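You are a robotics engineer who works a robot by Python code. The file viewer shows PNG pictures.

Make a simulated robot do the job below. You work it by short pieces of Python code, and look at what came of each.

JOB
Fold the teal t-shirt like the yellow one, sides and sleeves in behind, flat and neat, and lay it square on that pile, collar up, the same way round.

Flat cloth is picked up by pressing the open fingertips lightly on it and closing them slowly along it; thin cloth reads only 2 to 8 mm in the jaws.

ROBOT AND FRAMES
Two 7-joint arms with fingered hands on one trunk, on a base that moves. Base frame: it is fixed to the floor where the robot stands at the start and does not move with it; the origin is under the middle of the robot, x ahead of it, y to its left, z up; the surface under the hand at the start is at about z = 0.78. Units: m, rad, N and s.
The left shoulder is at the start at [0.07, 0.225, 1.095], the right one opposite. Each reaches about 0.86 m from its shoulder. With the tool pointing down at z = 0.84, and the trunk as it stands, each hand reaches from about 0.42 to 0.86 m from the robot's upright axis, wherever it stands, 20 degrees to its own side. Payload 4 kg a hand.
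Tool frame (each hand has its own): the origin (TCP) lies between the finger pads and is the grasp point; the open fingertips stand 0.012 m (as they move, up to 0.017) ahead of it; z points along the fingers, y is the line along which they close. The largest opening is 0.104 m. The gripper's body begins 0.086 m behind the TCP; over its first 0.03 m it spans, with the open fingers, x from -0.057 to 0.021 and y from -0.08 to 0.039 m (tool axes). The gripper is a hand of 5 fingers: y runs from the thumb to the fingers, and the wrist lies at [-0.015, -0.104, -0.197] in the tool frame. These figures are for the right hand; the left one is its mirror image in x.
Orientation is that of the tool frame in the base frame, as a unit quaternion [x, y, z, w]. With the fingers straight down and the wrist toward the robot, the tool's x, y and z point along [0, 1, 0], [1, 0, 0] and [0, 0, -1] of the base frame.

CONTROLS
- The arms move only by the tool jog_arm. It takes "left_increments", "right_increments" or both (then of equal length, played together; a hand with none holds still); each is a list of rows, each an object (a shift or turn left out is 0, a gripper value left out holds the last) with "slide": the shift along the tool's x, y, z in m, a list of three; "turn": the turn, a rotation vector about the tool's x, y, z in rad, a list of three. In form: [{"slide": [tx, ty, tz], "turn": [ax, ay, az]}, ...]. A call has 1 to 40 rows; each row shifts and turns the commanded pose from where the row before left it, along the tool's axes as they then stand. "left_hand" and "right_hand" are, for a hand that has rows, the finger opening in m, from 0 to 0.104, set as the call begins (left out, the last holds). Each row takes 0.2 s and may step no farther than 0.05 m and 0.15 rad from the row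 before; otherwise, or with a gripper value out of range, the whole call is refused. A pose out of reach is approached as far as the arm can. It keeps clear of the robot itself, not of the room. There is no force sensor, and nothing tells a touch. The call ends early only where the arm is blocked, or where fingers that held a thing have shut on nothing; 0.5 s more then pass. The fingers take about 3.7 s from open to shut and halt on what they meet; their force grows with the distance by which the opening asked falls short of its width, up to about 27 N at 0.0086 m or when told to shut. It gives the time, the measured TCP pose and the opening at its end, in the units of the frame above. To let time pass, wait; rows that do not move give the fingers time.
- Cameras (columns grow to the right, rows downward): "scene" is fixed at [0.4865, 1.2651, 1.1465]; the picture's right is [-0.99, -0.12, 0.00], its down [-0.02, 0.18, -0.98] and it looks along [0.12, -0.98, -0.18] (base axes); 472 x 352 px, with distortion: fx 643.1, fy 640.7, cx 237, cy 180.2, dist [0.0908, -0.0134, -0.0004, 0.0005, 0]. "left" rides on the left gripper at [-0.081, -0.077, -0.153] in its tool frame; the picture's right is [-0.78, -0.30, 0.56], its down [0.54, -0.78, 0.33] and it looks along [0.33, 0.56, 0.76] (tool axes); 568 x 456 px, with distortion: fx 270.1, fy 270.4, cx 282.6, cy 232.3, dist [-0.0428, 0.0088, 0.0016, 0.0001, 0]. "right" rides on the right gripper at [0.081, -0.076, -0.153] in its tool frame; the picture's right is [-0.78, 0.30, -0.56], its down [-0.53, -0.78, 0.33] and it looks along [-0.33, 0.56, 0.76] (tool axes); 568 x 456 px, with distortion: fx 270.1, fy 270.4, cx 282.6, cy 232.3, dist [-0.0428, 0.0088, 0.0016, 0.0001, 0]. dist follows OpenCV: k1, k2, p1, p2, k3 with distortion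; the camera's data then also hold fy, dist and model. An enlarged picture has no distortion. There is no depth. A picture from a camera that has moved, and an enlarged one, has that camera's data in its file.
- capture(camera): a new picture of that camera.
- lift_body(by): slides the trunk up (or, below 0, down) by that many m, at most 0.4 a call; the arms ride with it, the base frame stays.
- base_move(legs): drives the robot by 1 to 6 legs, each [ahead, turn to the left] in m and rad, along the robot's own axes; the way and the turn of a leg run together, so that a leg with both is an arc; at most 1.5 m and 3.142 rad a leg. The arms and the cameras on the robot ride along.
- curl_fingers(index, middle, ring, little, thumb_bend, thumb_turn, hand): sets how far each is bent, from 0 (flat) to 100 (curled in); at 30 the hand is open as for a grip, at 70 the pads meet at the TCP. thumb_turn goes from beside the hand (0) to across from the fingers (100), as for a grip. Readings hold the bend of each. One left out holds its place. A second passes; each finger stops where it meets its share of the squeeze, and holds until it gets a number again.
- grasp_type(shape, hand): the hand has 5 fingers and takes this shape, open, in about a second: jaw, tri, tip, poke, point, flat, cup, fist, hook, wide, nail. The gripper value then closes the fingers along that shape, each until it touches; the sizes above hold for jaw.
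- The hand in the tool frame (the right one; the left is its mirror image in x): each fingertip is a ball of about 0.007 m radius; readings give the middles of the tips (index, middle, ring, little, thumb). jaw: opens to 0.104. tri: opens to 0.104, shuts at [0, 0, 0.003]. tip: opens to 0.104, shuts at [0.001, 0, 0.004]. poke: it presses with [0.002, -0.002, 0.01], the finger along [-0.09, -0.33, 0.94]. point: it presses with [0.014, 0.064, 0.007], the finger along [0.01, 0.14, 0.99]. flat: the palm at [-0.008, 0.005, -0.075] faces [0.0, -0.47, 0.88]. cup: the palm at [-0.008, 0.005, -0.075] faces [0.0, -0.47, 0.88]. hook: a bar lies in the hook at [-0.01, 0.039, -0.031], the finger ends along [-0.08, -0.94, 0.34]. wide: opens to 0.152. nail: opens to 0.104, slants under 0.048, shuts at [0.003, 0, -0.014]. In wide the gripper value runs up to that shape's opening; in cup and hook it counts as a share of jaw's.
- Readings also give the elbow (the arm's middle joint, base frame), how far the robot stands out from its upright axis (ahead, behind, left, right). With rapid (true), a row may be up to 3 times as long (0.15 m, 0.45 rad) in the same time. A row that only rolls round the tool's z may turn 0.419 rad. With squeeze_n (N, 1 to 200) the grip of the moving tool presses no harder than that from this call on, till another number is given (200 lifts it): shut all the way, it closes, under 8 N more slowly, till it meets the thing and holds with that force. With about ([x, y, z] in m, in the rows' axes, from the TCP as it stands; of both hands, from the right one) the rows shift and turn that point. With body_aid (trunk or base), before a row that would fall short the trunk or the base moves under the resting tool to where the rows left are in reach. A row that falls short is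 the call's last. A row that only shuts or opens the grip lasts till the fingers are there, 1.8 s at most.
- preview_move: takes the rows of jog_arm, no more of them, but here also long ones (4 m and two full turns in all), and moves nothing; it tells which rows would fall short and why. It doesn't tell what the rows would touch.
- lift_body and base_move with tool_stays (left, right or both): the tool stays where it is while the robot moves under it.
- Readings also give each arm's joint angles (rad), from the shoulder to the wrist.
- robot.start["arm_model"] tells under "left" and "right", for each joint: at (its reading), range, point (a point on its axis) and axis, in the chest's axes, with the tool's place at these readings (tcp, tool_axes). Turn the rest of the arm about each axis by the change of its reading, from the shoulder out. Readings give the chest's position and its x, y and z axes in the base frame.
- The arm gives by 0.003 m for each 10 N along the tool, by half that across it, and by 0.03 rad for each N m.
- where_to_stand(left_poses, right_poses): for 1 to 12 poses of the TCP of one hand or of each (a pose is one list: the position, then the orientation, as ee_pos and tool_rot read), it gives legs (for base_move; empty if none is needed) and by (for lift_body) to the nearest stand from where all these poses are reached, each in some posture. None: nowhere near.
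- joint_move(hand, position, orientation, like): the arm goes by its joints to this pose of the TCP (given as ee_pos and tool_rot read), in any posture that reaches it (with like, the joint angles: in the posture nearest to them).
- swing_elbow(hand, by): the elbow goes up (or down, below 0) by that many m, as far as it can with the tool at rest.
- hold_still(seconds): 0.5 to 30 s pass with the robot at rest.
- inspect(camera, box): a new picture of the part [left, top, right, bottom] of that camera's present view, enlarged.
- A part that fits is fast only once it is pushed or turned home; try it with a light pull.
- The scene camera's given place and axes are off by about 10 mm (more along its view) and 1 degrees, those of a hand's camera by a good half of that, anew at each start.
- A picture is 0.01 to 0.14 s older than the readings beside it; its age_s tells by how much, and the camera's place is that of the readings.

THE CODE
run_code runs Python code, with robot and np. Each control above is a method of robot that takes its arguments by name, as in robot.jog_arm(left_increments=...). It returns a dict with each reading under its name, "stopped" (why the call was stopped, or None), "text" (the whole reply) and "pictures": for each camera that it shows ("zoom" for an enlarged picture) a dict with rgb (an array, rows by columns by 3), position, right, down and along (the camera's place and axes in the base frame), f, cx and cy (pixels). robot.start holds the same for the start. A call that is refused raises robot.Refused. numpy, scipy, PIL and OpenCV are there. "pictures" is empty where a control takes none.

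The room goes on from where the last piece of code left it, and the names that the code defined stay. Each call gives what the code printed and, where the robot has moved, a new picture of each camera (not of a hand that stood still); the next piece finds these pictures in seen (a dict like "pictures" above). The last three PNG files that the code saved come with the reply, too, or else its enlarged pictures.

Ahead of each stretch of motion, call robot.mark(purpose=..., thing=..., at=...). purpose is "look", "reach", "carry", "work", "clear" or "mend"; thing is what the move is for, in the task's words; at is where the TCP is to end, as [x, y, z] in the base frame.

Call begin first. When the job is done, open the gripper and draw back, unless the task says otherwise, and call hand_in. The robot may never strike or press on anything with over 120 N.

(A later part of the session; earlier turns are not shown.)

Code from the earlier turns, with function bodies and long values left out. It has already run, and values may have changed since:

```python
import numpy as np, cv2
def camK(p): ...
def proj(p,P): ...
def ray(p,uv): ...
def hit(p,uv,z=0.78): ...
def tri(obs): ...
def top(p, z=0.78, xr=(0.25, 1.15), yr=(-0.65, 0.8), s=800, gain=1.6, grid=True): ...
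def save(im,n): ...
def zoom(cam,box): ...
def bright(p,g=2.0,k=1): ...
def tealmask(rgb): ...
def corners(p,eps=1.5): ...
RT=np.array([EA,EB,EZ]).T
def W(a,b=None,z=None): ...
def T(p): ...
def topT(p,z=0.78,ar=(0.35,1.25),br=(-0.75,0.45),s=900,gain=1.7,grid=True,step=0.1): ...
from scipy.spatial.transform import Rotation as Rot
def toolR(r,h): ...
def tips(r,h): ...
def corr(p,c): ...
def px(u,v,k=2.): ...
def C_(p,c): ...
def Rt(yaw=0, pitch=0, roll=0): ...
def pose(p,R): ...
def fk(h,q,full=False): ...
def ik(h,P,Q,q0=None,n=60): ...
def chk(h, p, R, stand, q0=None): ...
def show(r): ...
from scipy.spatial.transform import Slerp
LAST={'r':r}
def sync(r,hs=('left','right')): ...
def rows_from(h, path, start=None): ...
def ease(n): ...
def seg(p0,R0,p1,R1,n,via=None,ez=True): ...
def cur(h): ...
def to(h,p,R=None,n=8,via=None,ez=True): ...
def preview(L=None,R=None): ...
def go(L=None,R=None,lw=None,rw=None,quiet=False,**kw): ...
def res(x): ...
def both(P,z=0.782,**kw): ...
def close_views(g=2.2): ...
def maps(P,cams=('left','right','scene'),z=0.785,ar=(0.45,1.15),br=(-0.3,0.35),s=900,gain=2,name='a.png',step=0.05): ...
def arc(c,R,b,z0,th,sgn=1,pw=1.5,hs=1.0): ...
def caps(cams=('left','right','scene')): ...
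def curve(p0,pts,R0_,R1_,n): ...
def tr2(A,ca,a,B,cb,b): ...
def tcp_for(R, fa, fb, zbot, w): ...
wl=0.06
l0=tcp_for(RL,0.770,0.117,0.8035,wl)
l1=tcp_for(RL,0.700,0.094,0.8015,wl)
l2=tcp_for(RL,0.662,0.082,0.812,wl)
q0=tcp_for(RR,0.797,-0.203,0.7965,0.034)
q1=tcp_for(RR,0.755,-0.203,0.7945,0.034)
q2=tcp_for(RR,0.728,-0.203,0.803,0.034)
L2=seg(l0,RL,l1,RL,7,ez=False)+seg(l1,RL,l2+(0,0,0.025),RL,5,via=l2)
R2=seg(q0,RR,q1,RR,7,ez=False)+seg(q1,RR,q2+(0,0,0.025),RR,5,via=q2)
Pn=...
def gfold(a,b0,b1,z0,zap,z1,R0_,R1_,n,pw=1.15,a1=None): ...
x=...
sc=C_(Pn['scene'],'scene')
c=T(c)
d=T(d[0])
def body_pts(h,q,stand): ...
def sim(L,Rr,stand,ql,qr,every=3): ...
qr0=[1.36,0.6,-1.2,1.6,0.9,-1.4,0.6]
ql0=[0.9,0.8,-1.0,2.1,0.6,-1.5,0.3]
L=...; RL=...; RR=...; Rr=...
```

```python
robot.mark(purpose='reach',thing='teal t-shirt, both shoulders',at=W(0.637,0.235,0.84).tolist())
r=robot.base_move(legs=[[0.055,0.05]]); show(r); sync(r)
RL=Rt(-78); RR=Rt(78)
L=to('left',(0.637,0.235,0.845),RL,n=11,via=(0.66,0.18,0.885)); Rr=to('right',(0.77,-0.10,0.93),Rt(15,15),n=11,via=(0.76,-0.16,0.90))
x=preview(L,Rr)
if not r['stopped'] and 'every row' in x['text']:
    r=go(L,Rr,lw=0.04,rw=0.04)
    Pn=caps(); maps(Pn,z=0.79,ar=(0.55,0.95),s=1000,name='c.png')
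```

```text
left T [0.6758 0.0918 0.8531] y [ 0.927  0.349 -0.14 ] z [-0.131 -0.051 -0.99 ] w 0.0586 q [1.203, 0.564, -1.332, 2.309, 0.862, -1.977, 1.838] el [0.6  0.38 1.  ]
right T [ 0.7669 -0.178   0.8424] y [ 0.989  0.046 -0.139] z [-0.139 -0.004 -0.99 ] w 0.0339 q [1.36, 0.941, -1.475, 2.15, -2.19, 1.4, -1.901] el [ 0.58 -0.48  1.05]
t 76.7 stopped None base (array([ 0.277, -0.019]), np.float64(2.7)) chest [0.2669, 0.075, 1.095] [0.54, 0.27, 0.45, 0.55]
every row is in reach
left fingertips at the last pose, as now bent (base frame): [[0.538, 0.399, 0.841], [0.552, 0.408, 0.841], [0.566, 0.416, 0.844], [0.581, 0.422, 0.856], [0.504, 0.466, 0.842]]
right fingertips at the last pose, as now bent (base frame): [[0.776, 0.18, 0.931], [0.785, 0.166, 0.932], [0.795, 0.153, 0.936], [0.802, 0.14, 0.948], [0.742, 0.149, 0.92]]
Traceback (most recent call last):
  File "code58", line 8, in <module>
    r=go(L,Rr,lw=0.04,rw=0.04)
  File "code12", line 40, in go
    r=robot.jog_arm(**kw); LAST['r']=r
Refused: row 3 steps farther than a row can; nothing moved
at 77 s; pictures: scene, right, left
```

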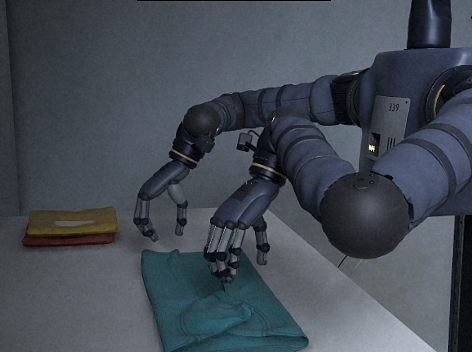

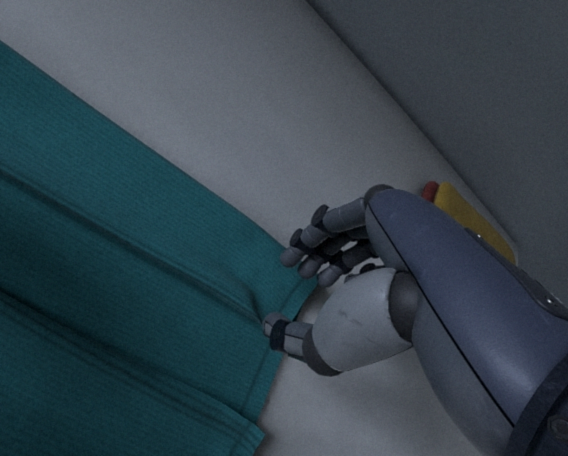

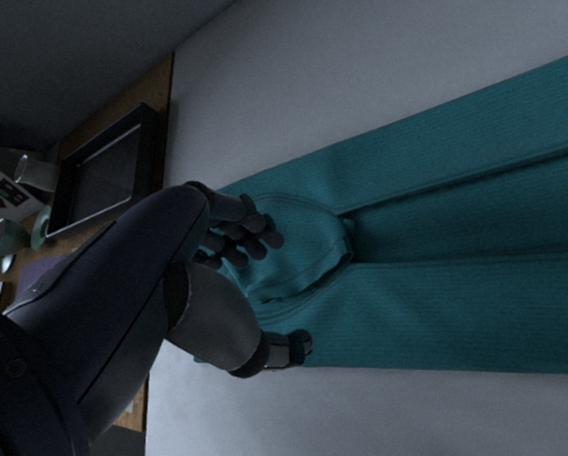

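```python
L=to('left',(0.637,0.235,0.845),RL,n=15,via=(0.66,0.18,0.885)); Rr=to('right',(0.77,-0.10,0.93),Rt(15,15),n=15,via=(0.76,-0.16,0.90))
r=go(L,Rr,lw=0.04,rw=0.04)
Pn=caps(); maps(Pn,z=0.79,ar=(0.55,0.95),s=1000,name='c.png')
```

```text
left err mm [ 0.6  0.3 -0.3] rot [ 0.11  0.03 -0.03]
right err mm [ 1.2  0.5 -0.8] rot [ 0.2   0.04 -0.19]
left T [0.6376 0.2353 0.8447] y [ 0.209 -0.978 -0.002] z [ 0.     0.002 -1.   ] w 0.04 q [1.114, 1.405, -1.264, 2.204, 1.854, -0.991, -0.759] el [0.39 0.54 1.07]
right T [ 0.7712 -0.0995  0.9292] y [0.933 0.253 0.256] z [ 0.247  0.067 -0.967] w 0.0409 q [1.428, 0.845, -1.422, 2.351, -2.478, 1.405, -1.829] el [ 0.6  -0.46  1.06]
t 80.2 stopped None base (array([ 0.277, -0.019]), np.float64(2.7)) chest [0.268, 0.0758, 1.0947] [0.54, 0.27, 0.62, 0.53]
at 80 s; pictures: scene, right, left, c.png
```

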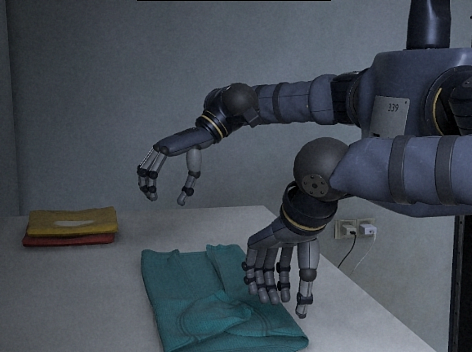

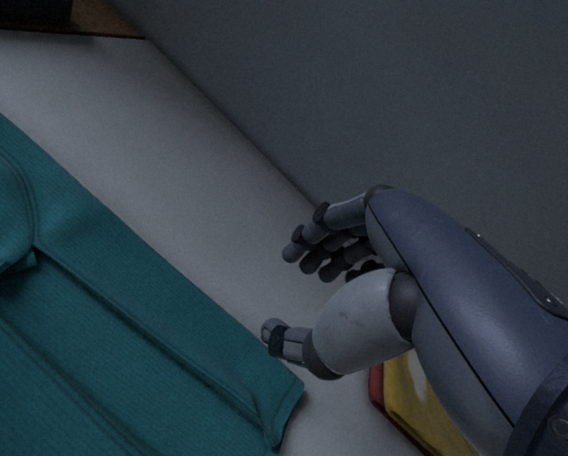

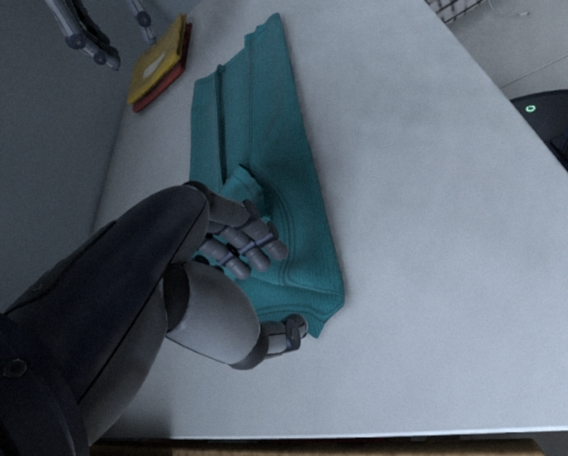

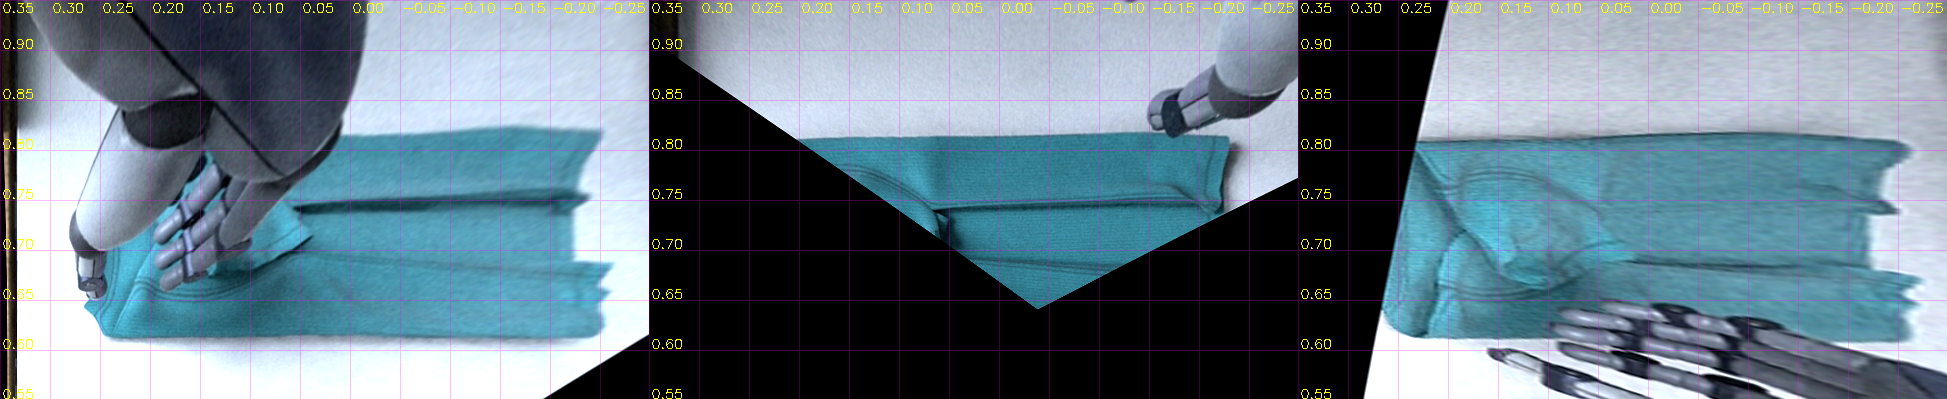

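```python
def stand_now(r):
    c=T(r['chest position']); ax=T(np.array(r['chest axes'][0])); return (c[0],c[1],np.degrees(np.arctan2(ax[1],ax[0])),c[2])
st=stand_now(r); print(st)
qa=np.array(r['right_joint angles']); ql=np.array(r['left_joint angles'])
tgt=(0.787,0.205,0.875)
qb,e,el=chk('right',tgt,RR,st,[1.45,0.1,-1.35,1.3,1.3,-1.1,-0.3]); print(qb.round(2),e,el)
A=body_pts('left',ql,st)
Rb=RT@Rot.from_euler('z',st[2],degrees=True).as_matrix(); c=W(st[0],st[1],st[3])
for t in np.linspace(0,1,11):
    q=qa+(qb-qa)*t; B=body_pts('right',q,st); D=np.linalg.norm(A[:,None,:3]-B[None,:,:3],axis=2)-A[:,None,3]-B[None,:,3]
    print(round(t,1),T(Rb@fk('right',q)[0]+c).round(3),D.min().round(3),(B[:,2]-B[:,3]).min().round(3),(B[:,0]+B[:,3]).max().round(3))
Zk=zoom('left',[230,220,380,360]); save(bright(Zk,1.9,2),'a.png')
```

```text
(np.float64(0.27796148612674176), np.float64(-0.01752290587240432), np.float64(2.6610112566530657), np.float64(1.0947))
[ 1.36 -0.04 -1.34  1.26  1.34 -1.08 -0.07] 1.7593661747913776e-05 [ 0.67871085 -0.19084969  1.0298931 ]
0.0 [ 0.771 -0.1    0.93 ] 0.245 0.943 0.813
0.1 [ 0.718 -0.015  0.913] 0.21 0.9 0.783
0.2 [0.669 0.06  0.947] 0.133 0.906 0.754
0.3 [0.654 0.12  1.017] 0.093 0.959 0.776
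0.4 [0.685 0.16  1.092] 0.098 0.987 0.832
0.5 [0.756 0.182 1.138] 0.124 0.983 0.864
0.6 [0.839 0.19  1.135] 0.142 0.98 0.863
0.7 [0.901 0.192 1.082] 0.15 0.957 0.887
0.8 [0.916 0.195 0.999] 0.121 0.948 0.922
0.9 [0.873 0.2   0.92 ] 0.085 0.925 0.911
1.0 [0.787 0.205 0.875] 0.072 0.883 0.85
at 80 s; pictures: a.png
```

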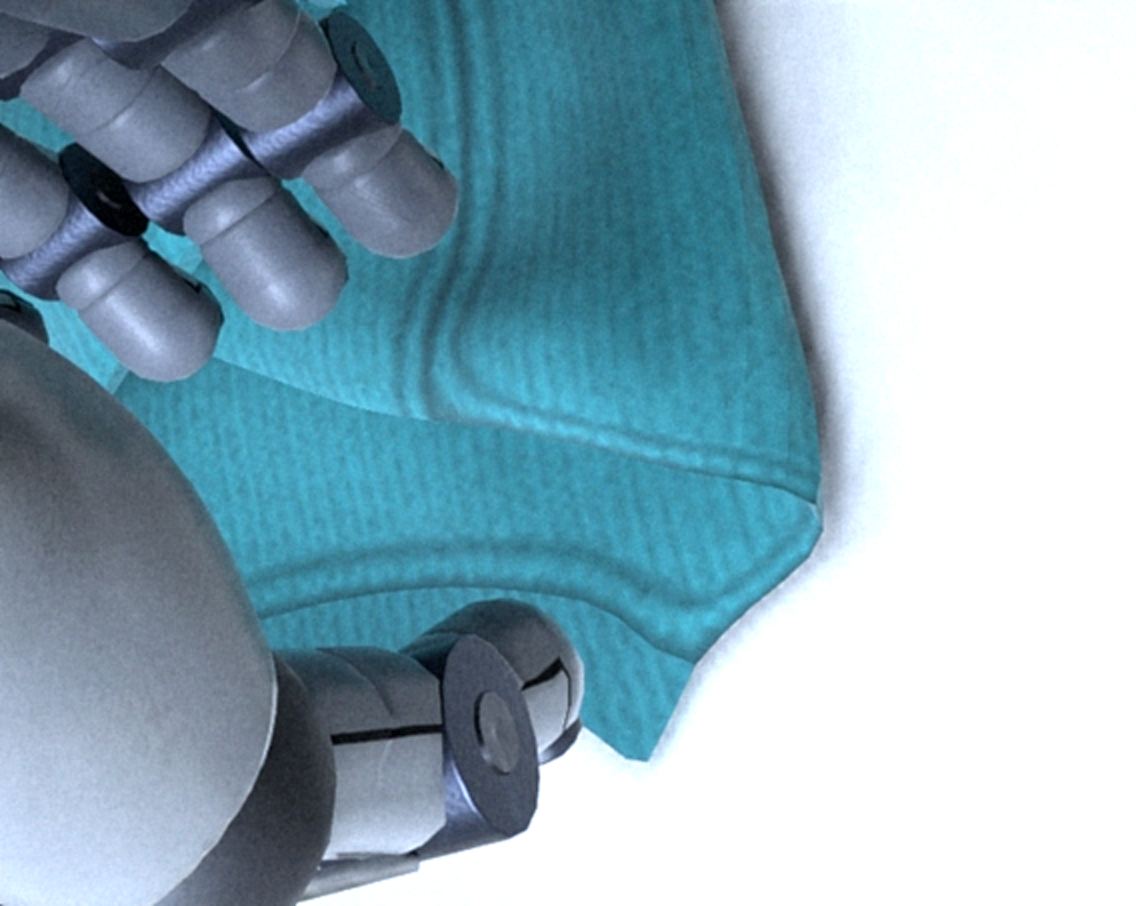

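```python
robot.mark(purpose='reach',thing='teal t-shirt, far shoulder',at=W(tgt).tolist())
ps=pose(tgt,RR)
try:
    r=robot.joint_move(hand='right',position=ps[:3],orientation=ps[3:],like=[float(v) for v in qb]); show(r); sync(r,['right']); LAST['r']=r
    Pn=caps(); maps(Pn,z=0.79,ar=(0.55,0.9),br=(0.05,0.33),s=2000,step=0.02,name='c.png',cams=('left','right'))
except robot.Refused as e: print('refused',e)
```

```text
left T [0.638  0.2356 0.8442] y [ 0.209 -0.978 -0.002] z [-0.002  0.002 -1.   ] w 0.04 q [1.147, 1.405, -1.306, 2.203, 1.854, -0.983, -0.759] el [0.39 0.54 1.07]
right T [0.787  0.2054 0.8746] y [0.209 0.978 0.004] z [ 0.003  0.003 -1.   ] w 0.0409 q [1.407, -0.03, -1.417, 1.262, 1.396, -1.021, -0.054] el [ 0.68 -0.19  1.04]
t 86.1 stopped None base (array([ 0.277, -0.019]), np.float64(2.7)) chest [0.2679, 0.0761, 1.0959] [0.58, 0.27, 0.62, 0.31]
at 86 s; pictures: scene, right, c.png
```

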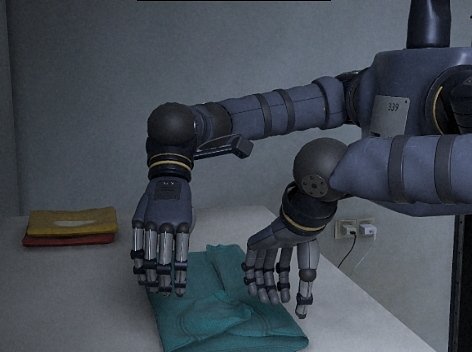

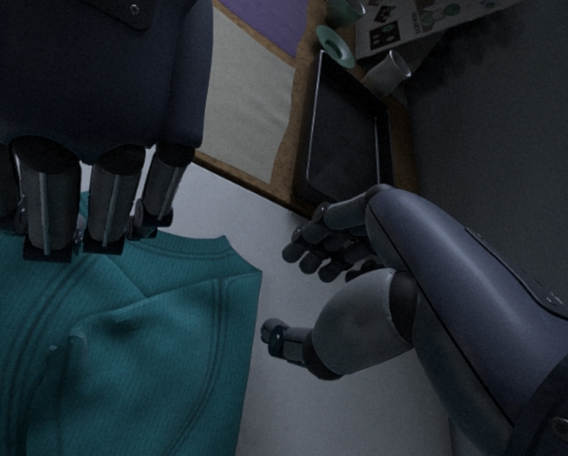

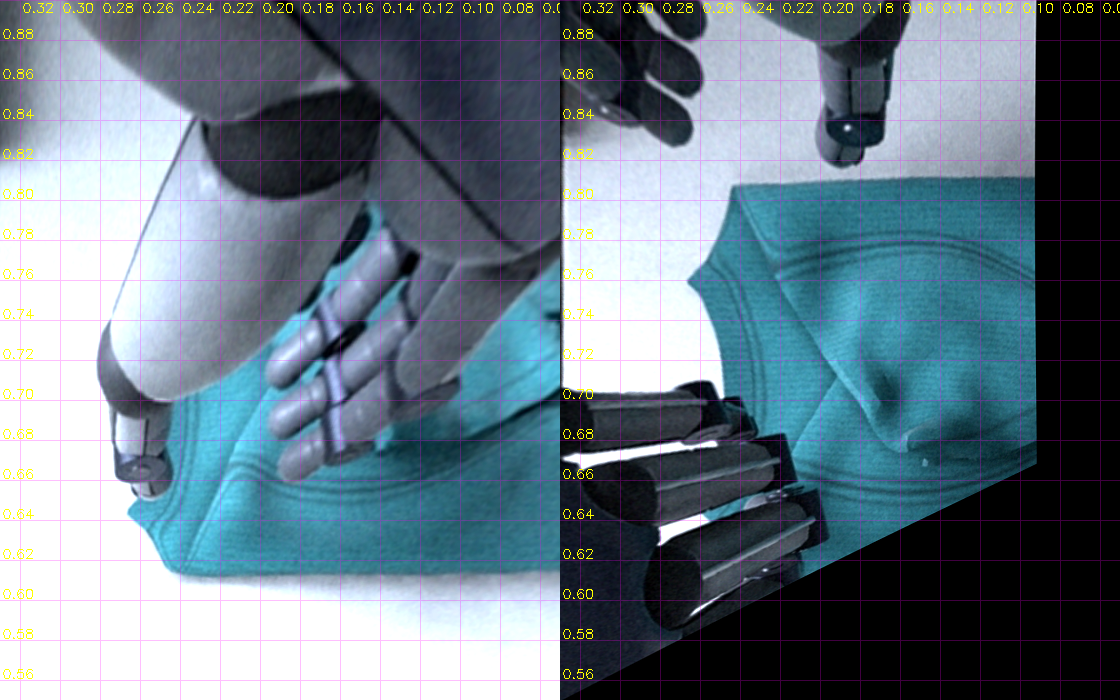

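```python
gl=np.array([0.625,0.2374,0.7915]); gr=np.array([0.7926,0.2344,0.7918])
RL=Rt(-70,4); RR=Rt(78,-4); RL2=Rt(-70,10); RR2=Rt(78,-10)
gl2=gl+0.021*np.array([0.342,-0.94,0]); gr2=gr-0.018*np.array([0.208,0.978,0])
L=to('left',gl,RL,n=8,via=gl+(0,0,0.035)); Rr=to('right',gr,RR,n=8,via=gr+(0,0,0.045))
Lc=seg(gl,RL,gl2,RL2,7,ez=False); Rc=seg(gr,RR,gr2,RR2,7,ez=False)
Lf=gfold(gl2[0],gl2[1],-0.192,0.793,0.972,0.818,RL2,Rt(-102,-28),20); Rf=gfold(gr2[0],gr2[1],-0.192,0.793,0.972,0.818,RR2,Rt(100,28),20)
x=preview(L+Lc+Lf,Rr+Rc+Rf)
```

```text
every row is in reach
left fingertips at the last pose, as now bent (base frame): [[0.658, 0.007, 0.802], [0.675, 0.009, 0.802], [0.691, 0.008, 0.805], [0.708, 0.003, 0.814], [0.658, 0.055, 0.828]]
right fingertips at the last pose, as now bent (base frame): [[0.79, 0.1, 0.829], [0.805, 0.108, 0.829], [0.819, 0.115, 0.833], [0.834, 0.119, 0.844], [0.82, 0.06, 0.804]]
at 86 s; pictures: scene
```

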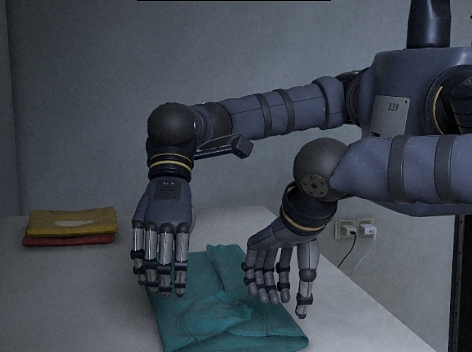

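```python
robot.mark(purpose='reach',thing='teal t-shirt, both shoulders',at=W(gl).tolist())
r=go(L,Rr)
for h in ('left','right'): print(T(tips(r,h)).round(4),r[h+'_bend'])
close_views()
save(bright(zoom('scene',[130,270,330,352]),1.8,2),'b.png')
```

```text
left err mm [0.8 0.  2.4] rot [-0.06  0.13 -0.11]
right err mm [-0.6 -0.3  2.6] rot [-0.11  0.25  0.05]
left T [0.6258 0.2374 0.7939] y [ 0.343 -0.937  0.071] z [ 0.026 -0.066 -0.997] w 0.0403 q [1.002, 1.477, -1.386, 2.227, 1.777, -0.707, -0.761] el [0.37 0.54 1.07]
right T [0.792  0.2341 0.7944] y [ 0.208  0.976 -0.068] z [-0.018 -0.065 -0.998] w 0.0412 q [1.332, -0.194, -1.525, 0.977, 1.426, -0.946, -0.175] el [ 0.66 -0.14  1.02]
t 88.3 stopped None base (array([ 0.277, -0.019]), np.float64(2.7)) chest [0.2673, 0.0752, 1.0948] [0.59, 0.27, 0.62, 0.31]
[[0.6293 0.21   0.7909]
 [0.6454 0.2159 0.7918]
 [0.6613 0.2206 0.7959]
 [0.6765 0.2247 0.8083]
 [0.6165 0.2631 0.7893]] [55.0, 55.0, 55.0, 54.0, 54.0, 100.0]
[[0.7914 0.2614 0.79  ]
 [0.8081 0.2587 0.7901]
 [0.8245 0.2551 0.7933]
 [0.84   0.2553 0.8042]
 [0.7855 0.2066 0.7935]] [55.0, 55.0, 55.0, 54.0, 54.0, 100.0]
at 88 s; pictures: scene, right, left, a.png, b.png
```

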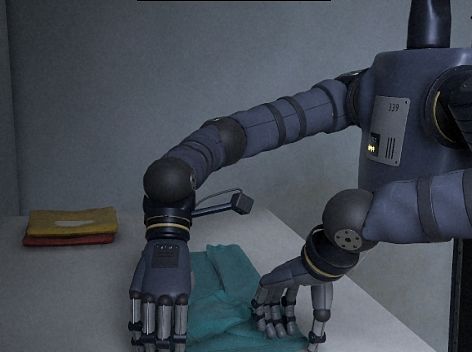

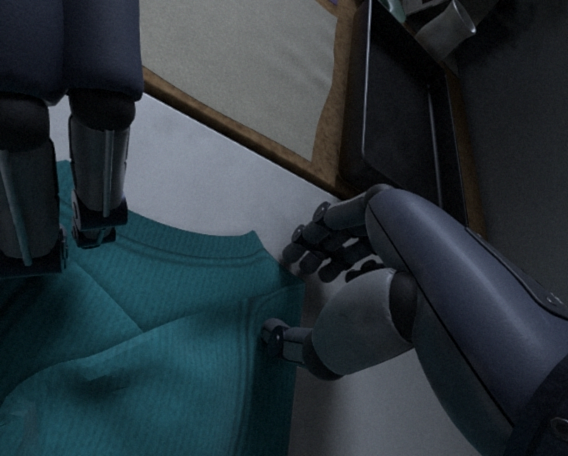

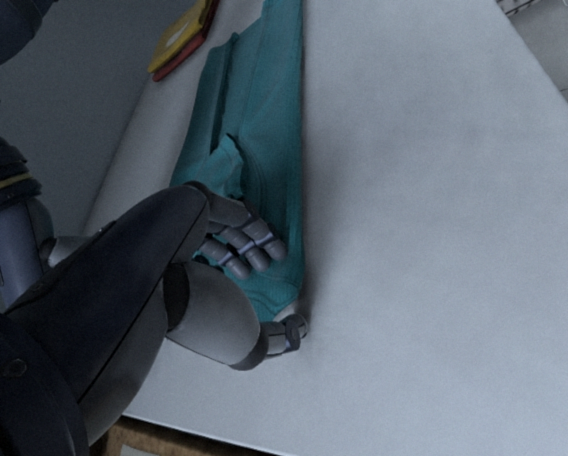

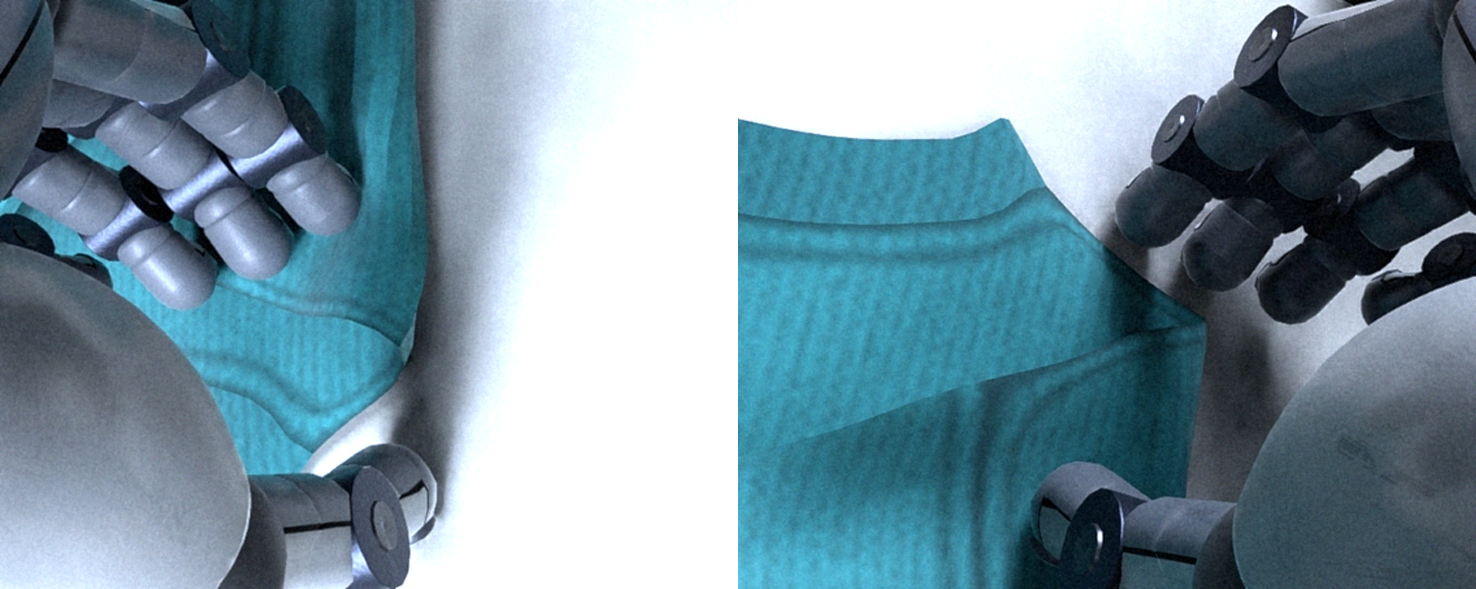

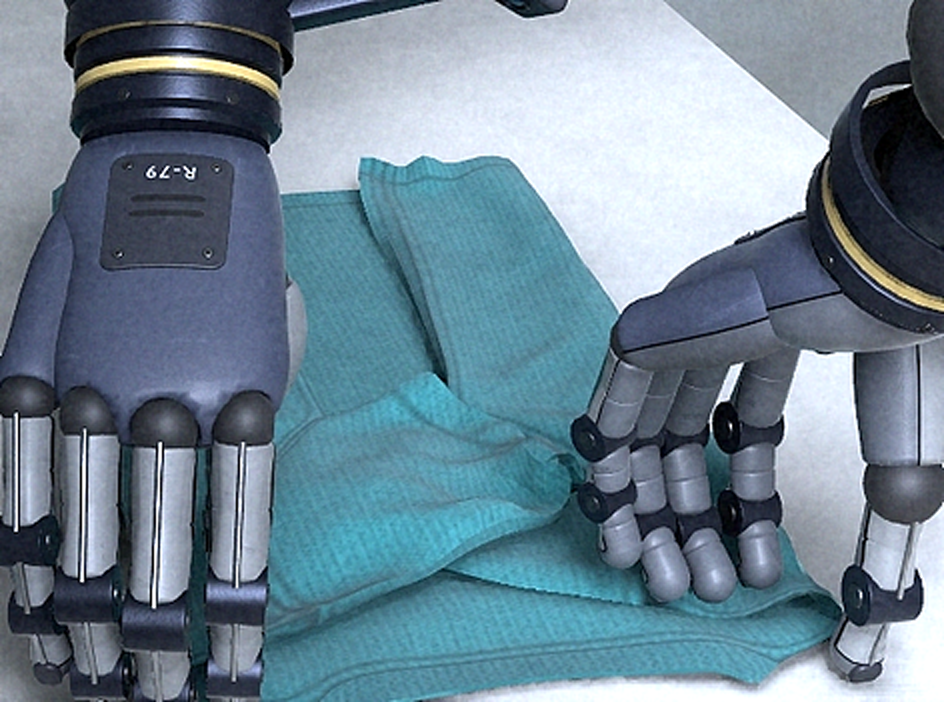

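```python
RR2=Rt(78,-6); RL2=Rt(-70,8)
Lc=seg(gl,RL,gl2,RL2,7,ez=False); Rc=seg(gr,RR,gr2,RR2,7,ez=False)
robot.mark(purpose='work',thing='teal t-shirt, pinch both shoulders',at=W(gl2).tolist())
r=go(Lc+[Lc[-1]]*2,Rc+[Rc[-1]]*2,lw=0.0,rw=0.0,squeeze_n=10)
for h in ('left','right'): print(T(tips(r,h)).round(4),r[h+'_bend'])
a=np.hstack([bright(zoom('left',[215,200,365,350]),1.9,1.1),bright(zoom('right',[205,200,355,350]),2.4,1.1)])
robot.mark(purpose='work',thing='teal t-shirt, fold in half, collar to hem',at=W(0.632,-0.192,0.818).tolist())
r=go(to('left',(gl2[0],0.193,0.828),n=4,via=(gl2[0],0.213,0.81)),to('right',(gr2[0],0.193,0.828),n=4,via=(gr2[0],0.213,0.81)))
for h in ('left','right'): print(T(tips(r,h)).round(4),r[h+'_bend'])
b=np.hstack([bright(zoom('left',[215,200,365,350]),1.9,1.1),bright(zoom('right',[205,200,355,350]),2.4,1.1)])
save(np.vstack([a,b]),'a.png')
save(bright(zoom('scene',[130,270,330,352]),1.8,2),'b.png')
```

```text
left err mm [ 0.8 -0.1  3.7] rot [ 0.12  0.23 -0.07]
right err mm [-1.2 -0.5  3.1] rot [0.2  0.06 0.04]
left T [0.633  0.2176 0.7952] y [ 0.34  -0.93   0.137] z [ 0.051 -0.127 -0.991] w 0.0 q [0.983, 1.445, -1.386, 2.222, 1.805, -0.642, -0.78] el [0.37 0.54 1.06]
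right T [0.7877 0.2163 0.7949] y [ 0.207  0.972 -0.108] z [-0.023 -0.105 -0.994] w 0.0 q [1.344, -0.154, -1.536, 1.044, 1.414, -0.986, -0.138] el [ 0.67 -0.15  1.02]
t 90.6 stopped None base (array([ 0.277, -0.019]), np.float64(2.5)) chest [0.2668, 0.0749, 1.0947] [0.59, 0.27, 0.62, 0.31]
[[0.629  0.212  0.7917]
 [0.6451 0.2175 0.7898]
 [0.6578 0.2265 0.7949]
 [0.6739 0.2318 0.8075]
 [0.6308 0.2271 0.7894]] [70.0, 71.0, 72.0, 72.0, 70.0, 100.0]
[[0.7805 0.2196 0.7909]
 [0.7994 0.2184 0.79  ]
 [0.813  0.2101 0.7948]
 [0.8304 0.21   0.8068]
 [0.7859 0.2053 0.7919]] [70.0, 70.0, 72.0, 72.0, 70.0, 100.0]
left err mm [ 0.6  0.7 -0.5] rot [ 0.2   0.02 -0.08]
right err mm [-0.1 -1.   0.7] rot [0.2  0.06 0.04]
left T [0.6328 0.1937 0.8275] y [ 0.34  -0.93   0.136] z [ 0.047 -0.127 -0.991] w 0.0 q [1.044, 1.419, -1.335, 2.297, 1.73, -0.707, -0.592] el [0.38 0.54 1.06]
right T [0.7888 0.192  0.8287] y [ 0.207  0.972 -0.108] z [-0.023 -0.105 -0.994] w 0.0 q [1.408, -0.063, -1.524, 1.178, 1.449, -1.026, -0.091] el [ 0.68 -0.18  1.04]
t 92.0 stopped None base (array([ 0.277, -0.019]), np.float64(2.7)) chest [0.2679, 0.0758, 1.0941] [0.59, 0.27, 0.62, 0.31]
[[0.6288 0.1881 0.824 ]
 [0.644  0.1953 0.8234]
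 [0.6575 0.2026 0.8271]
 [0.6737 0.2079 0.8396]
 [0.6306 0.2032 0.8217]] [70.0, 71.0, 72.0, 72.0, 70.0, 100.0]
[[0.7816 0.1954 0.8247]
 [0.8014 0.1935 0.8251]
 [0.8141 0.1859 0.8286]
 [0.8315 0.1858 0.8406]
 [0.7873 0.1814 0.8254]] [70.0, 71.0, 72.0, 72.0, 70.0, 100.0]
at 92 s; pictures: scene, right, left, a.png, b.png
```

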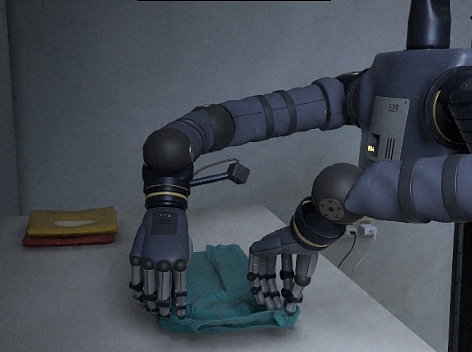

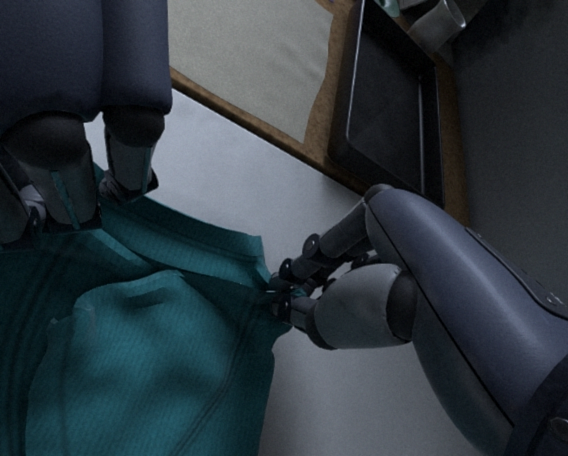

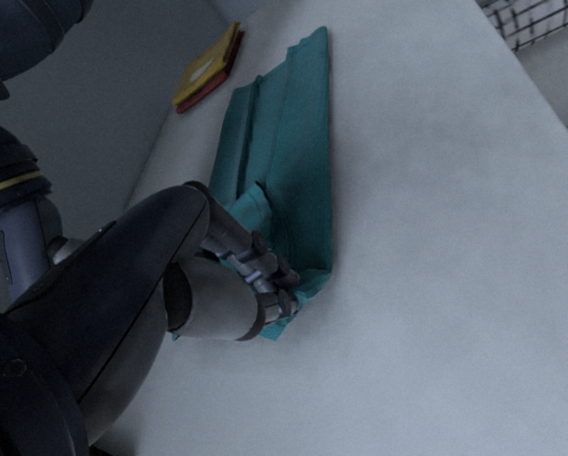

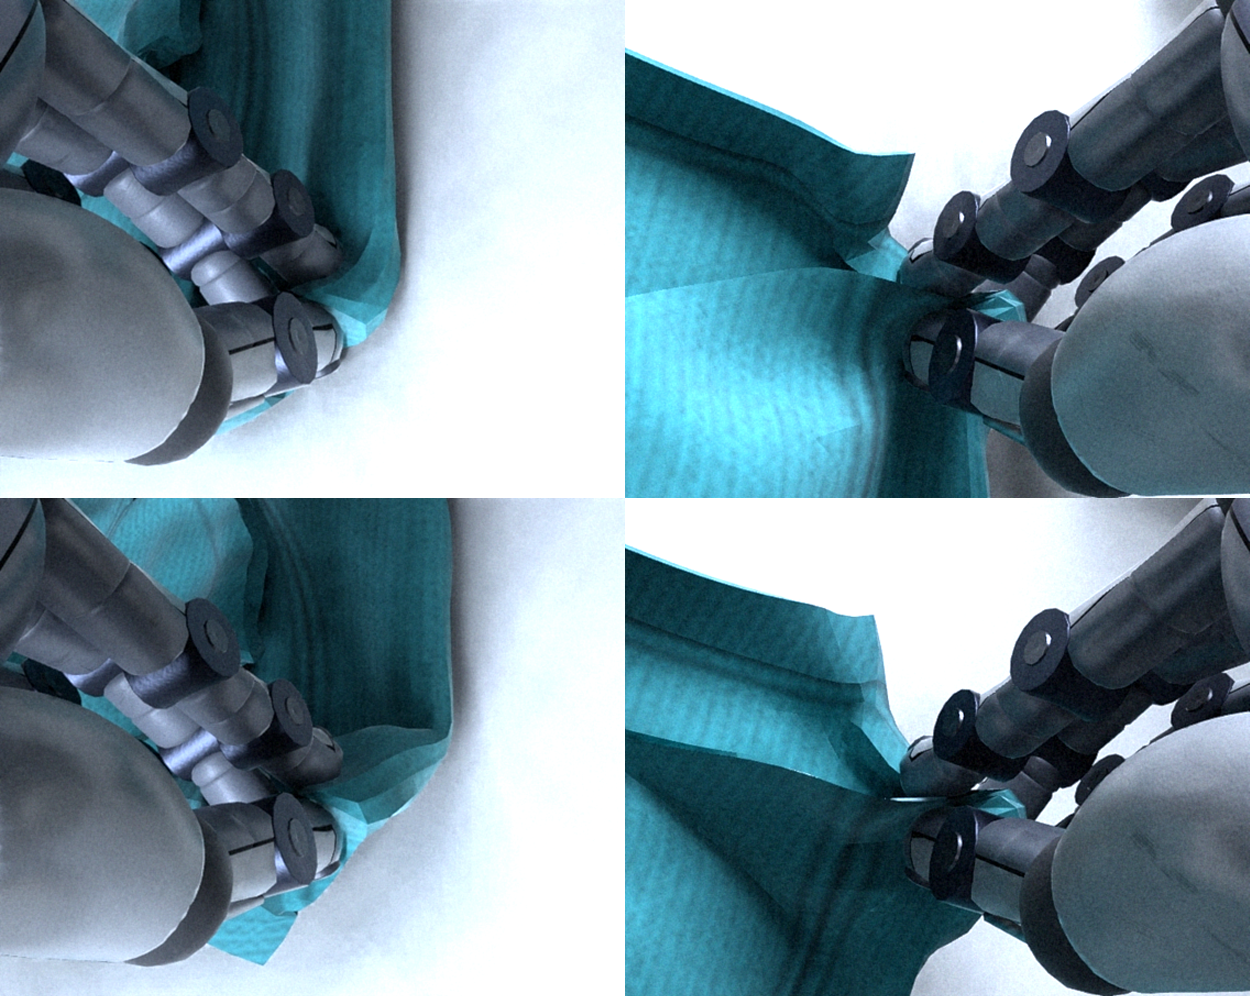

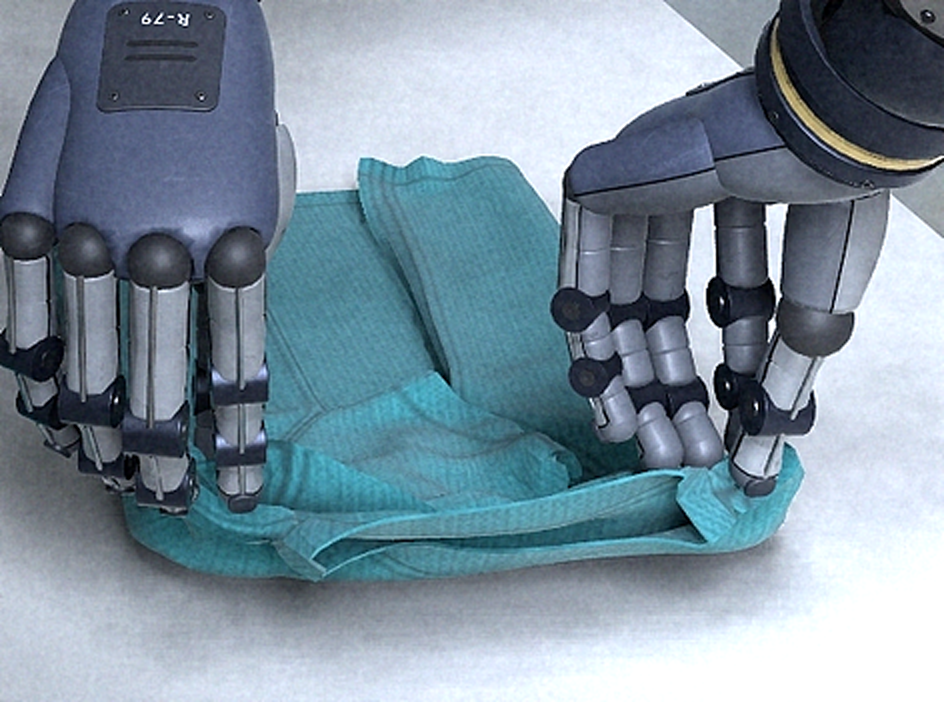

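```python
print({h:cur(h)[0].round(4) for h in ('left','right')})
pl,Rl=cur('left'); pr,Rq=cur('right')
way=[(0.13,0.893),(0.065,0.955),(0.002,0.988),(-0.06,0.955),(-0.117,0.905),(-0.162,0.858)]
L=curve(pl,[(pl[0]+0.001*i/5,b,z) for i,(b,z) in enumerate(way)],Rl,Rt(-100,-24),17)
Rr=curve(pr,[(pr[0]+0.003*i/5,b,z) for i,(b,z) in enumerate(way)],Rq,Rt(98,24),17)
x=preview(L,Rr)
if 'every row' in x['text']:
    robot.mark(purpose='work',thing='teal t-shirt, fold in half, collar to hem',at=W(0.633,-0.197,0.818).tolist())
    r=go(L,Rr)
    save(bright(zoom('scene',[110,190,330,340]),1.8,2),'b.png')
    Pn=caps(); maps(Pn,z=0.79,ar=(0.55,0.9),br=(-0.32,0.12),s=1400,step=0.05,name='c.png')
```

```text
{'left': array([0.6322, 0.193 , 0.828 ]), 'right': array([0.7889, 0.193 , 0.828 ])}
every row is in reach
left fingertips at the last pose, as now bent (base frame): [[0.646, 0.056, 0.853], [0.663, 0.06, 0.853], [0.678, 0.062, 0.858], [0.695, 0.058, 0.868], [0.651, 0.07, 0.859]]
right fingertips at the last pose, as now bent (base frame): [[0.794, 0.109, 0.857], [0.81, 0.12, 0.857], [0.826, 0.121, 0.859], [0.841, 0.127, 0.871], [0.806, 0.103, 0.852]]
left err mm [ 1.1  0.2 -0.9] rot [-0.15  0.06 -0.23]
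right err mm [ 0.6 -1.2  1.1] rot [0.43 0.19 0.02]
left T [ 0.6343 -0.1618  0.8571] y [-0.155 -0.901 -0.404] z [ 0.071  0.398 -0.915] w 0.0 q [1.529, -0.134, -1.576, 1.588, 1.541, -1.344, -0.066] el [0.66 0.16 1.08]
right T [ 0.7925 -0.1632  0.8591] y [-0.127  0.908  0.4  ] z [-0.059  0.395 -0.917] w 0.0 q [0.995, 0.902, -1.009, 1.511, 2.225, -1.258, -1.304] el [ 0.56 -0.48  0.98]
t 96.0 stopped None base (array([ 0.277, -0.019]), np.float64(2.7)) chest [0.2679, 0.0757, 1.094] [0.59, 0.27, 0.31, 0.55]
at 96 s; pictures: scene, right, left, b.png, c.png
```

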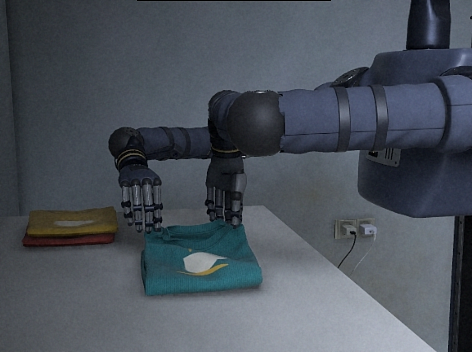

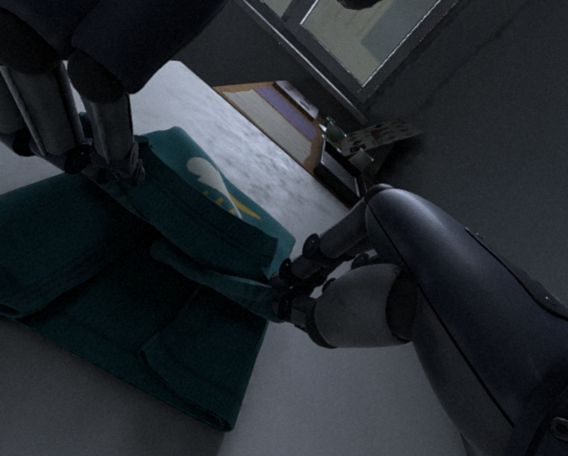

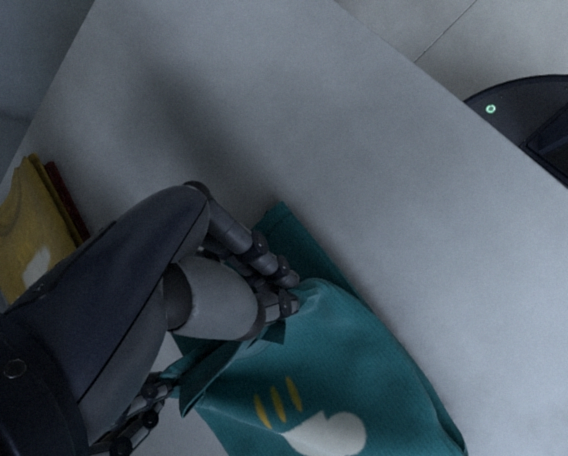

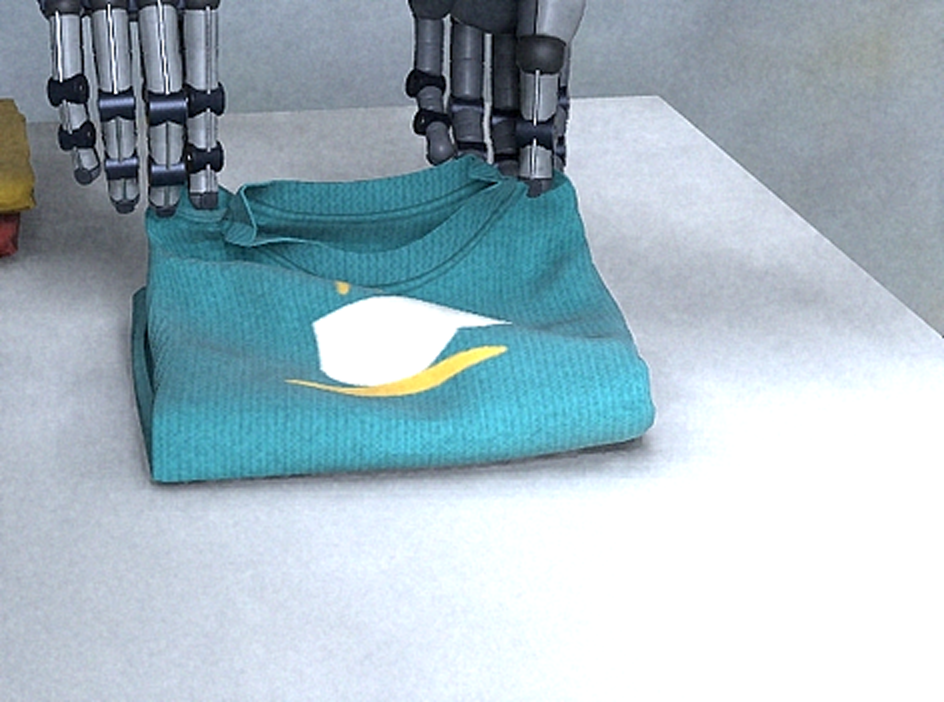

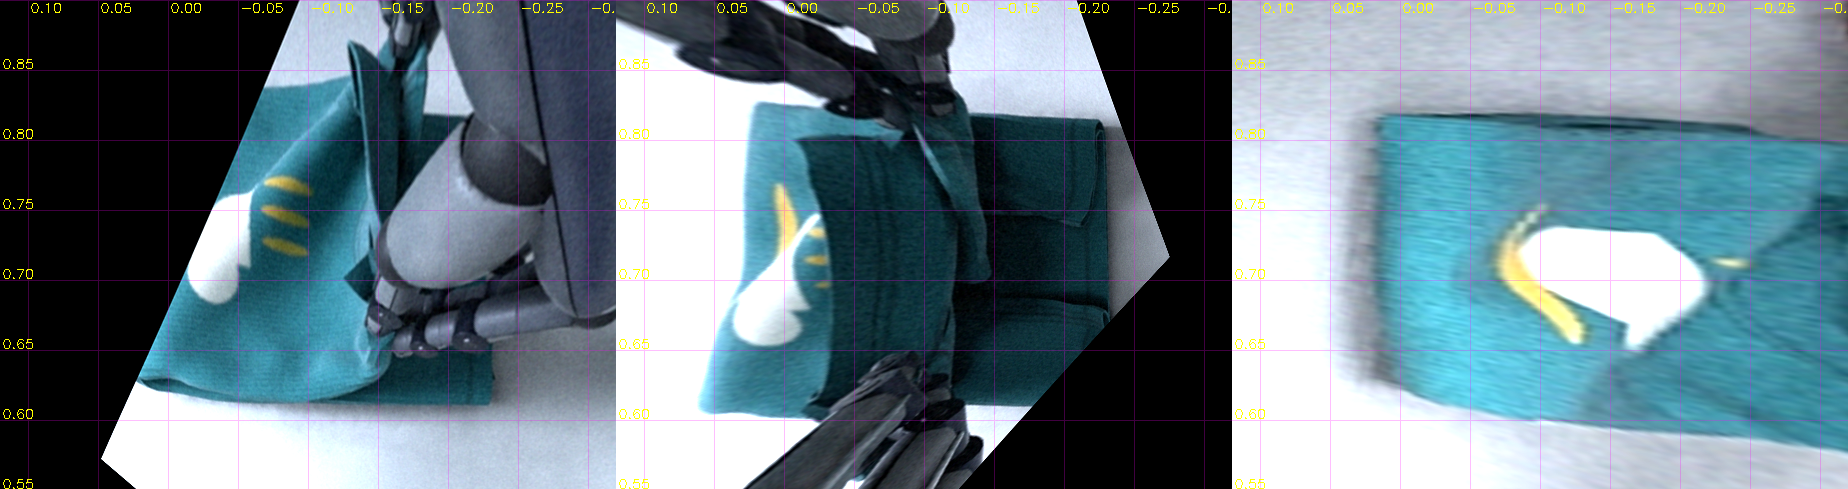

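```python
Za=zoom('right',[0,130,330,440]); save(bright(Za,3.6,2),'a.png')
Zb=zoom('scene',[125,215,275,310]); save(bright(Zb,1.9,2),'b.png')
Zc3=zoom('left',[160,190,480,456]); save(bright(Zc3,2.3,2),'c.png')
```

```text
at 96 s; pictures: a.png, b.png, c.png
```

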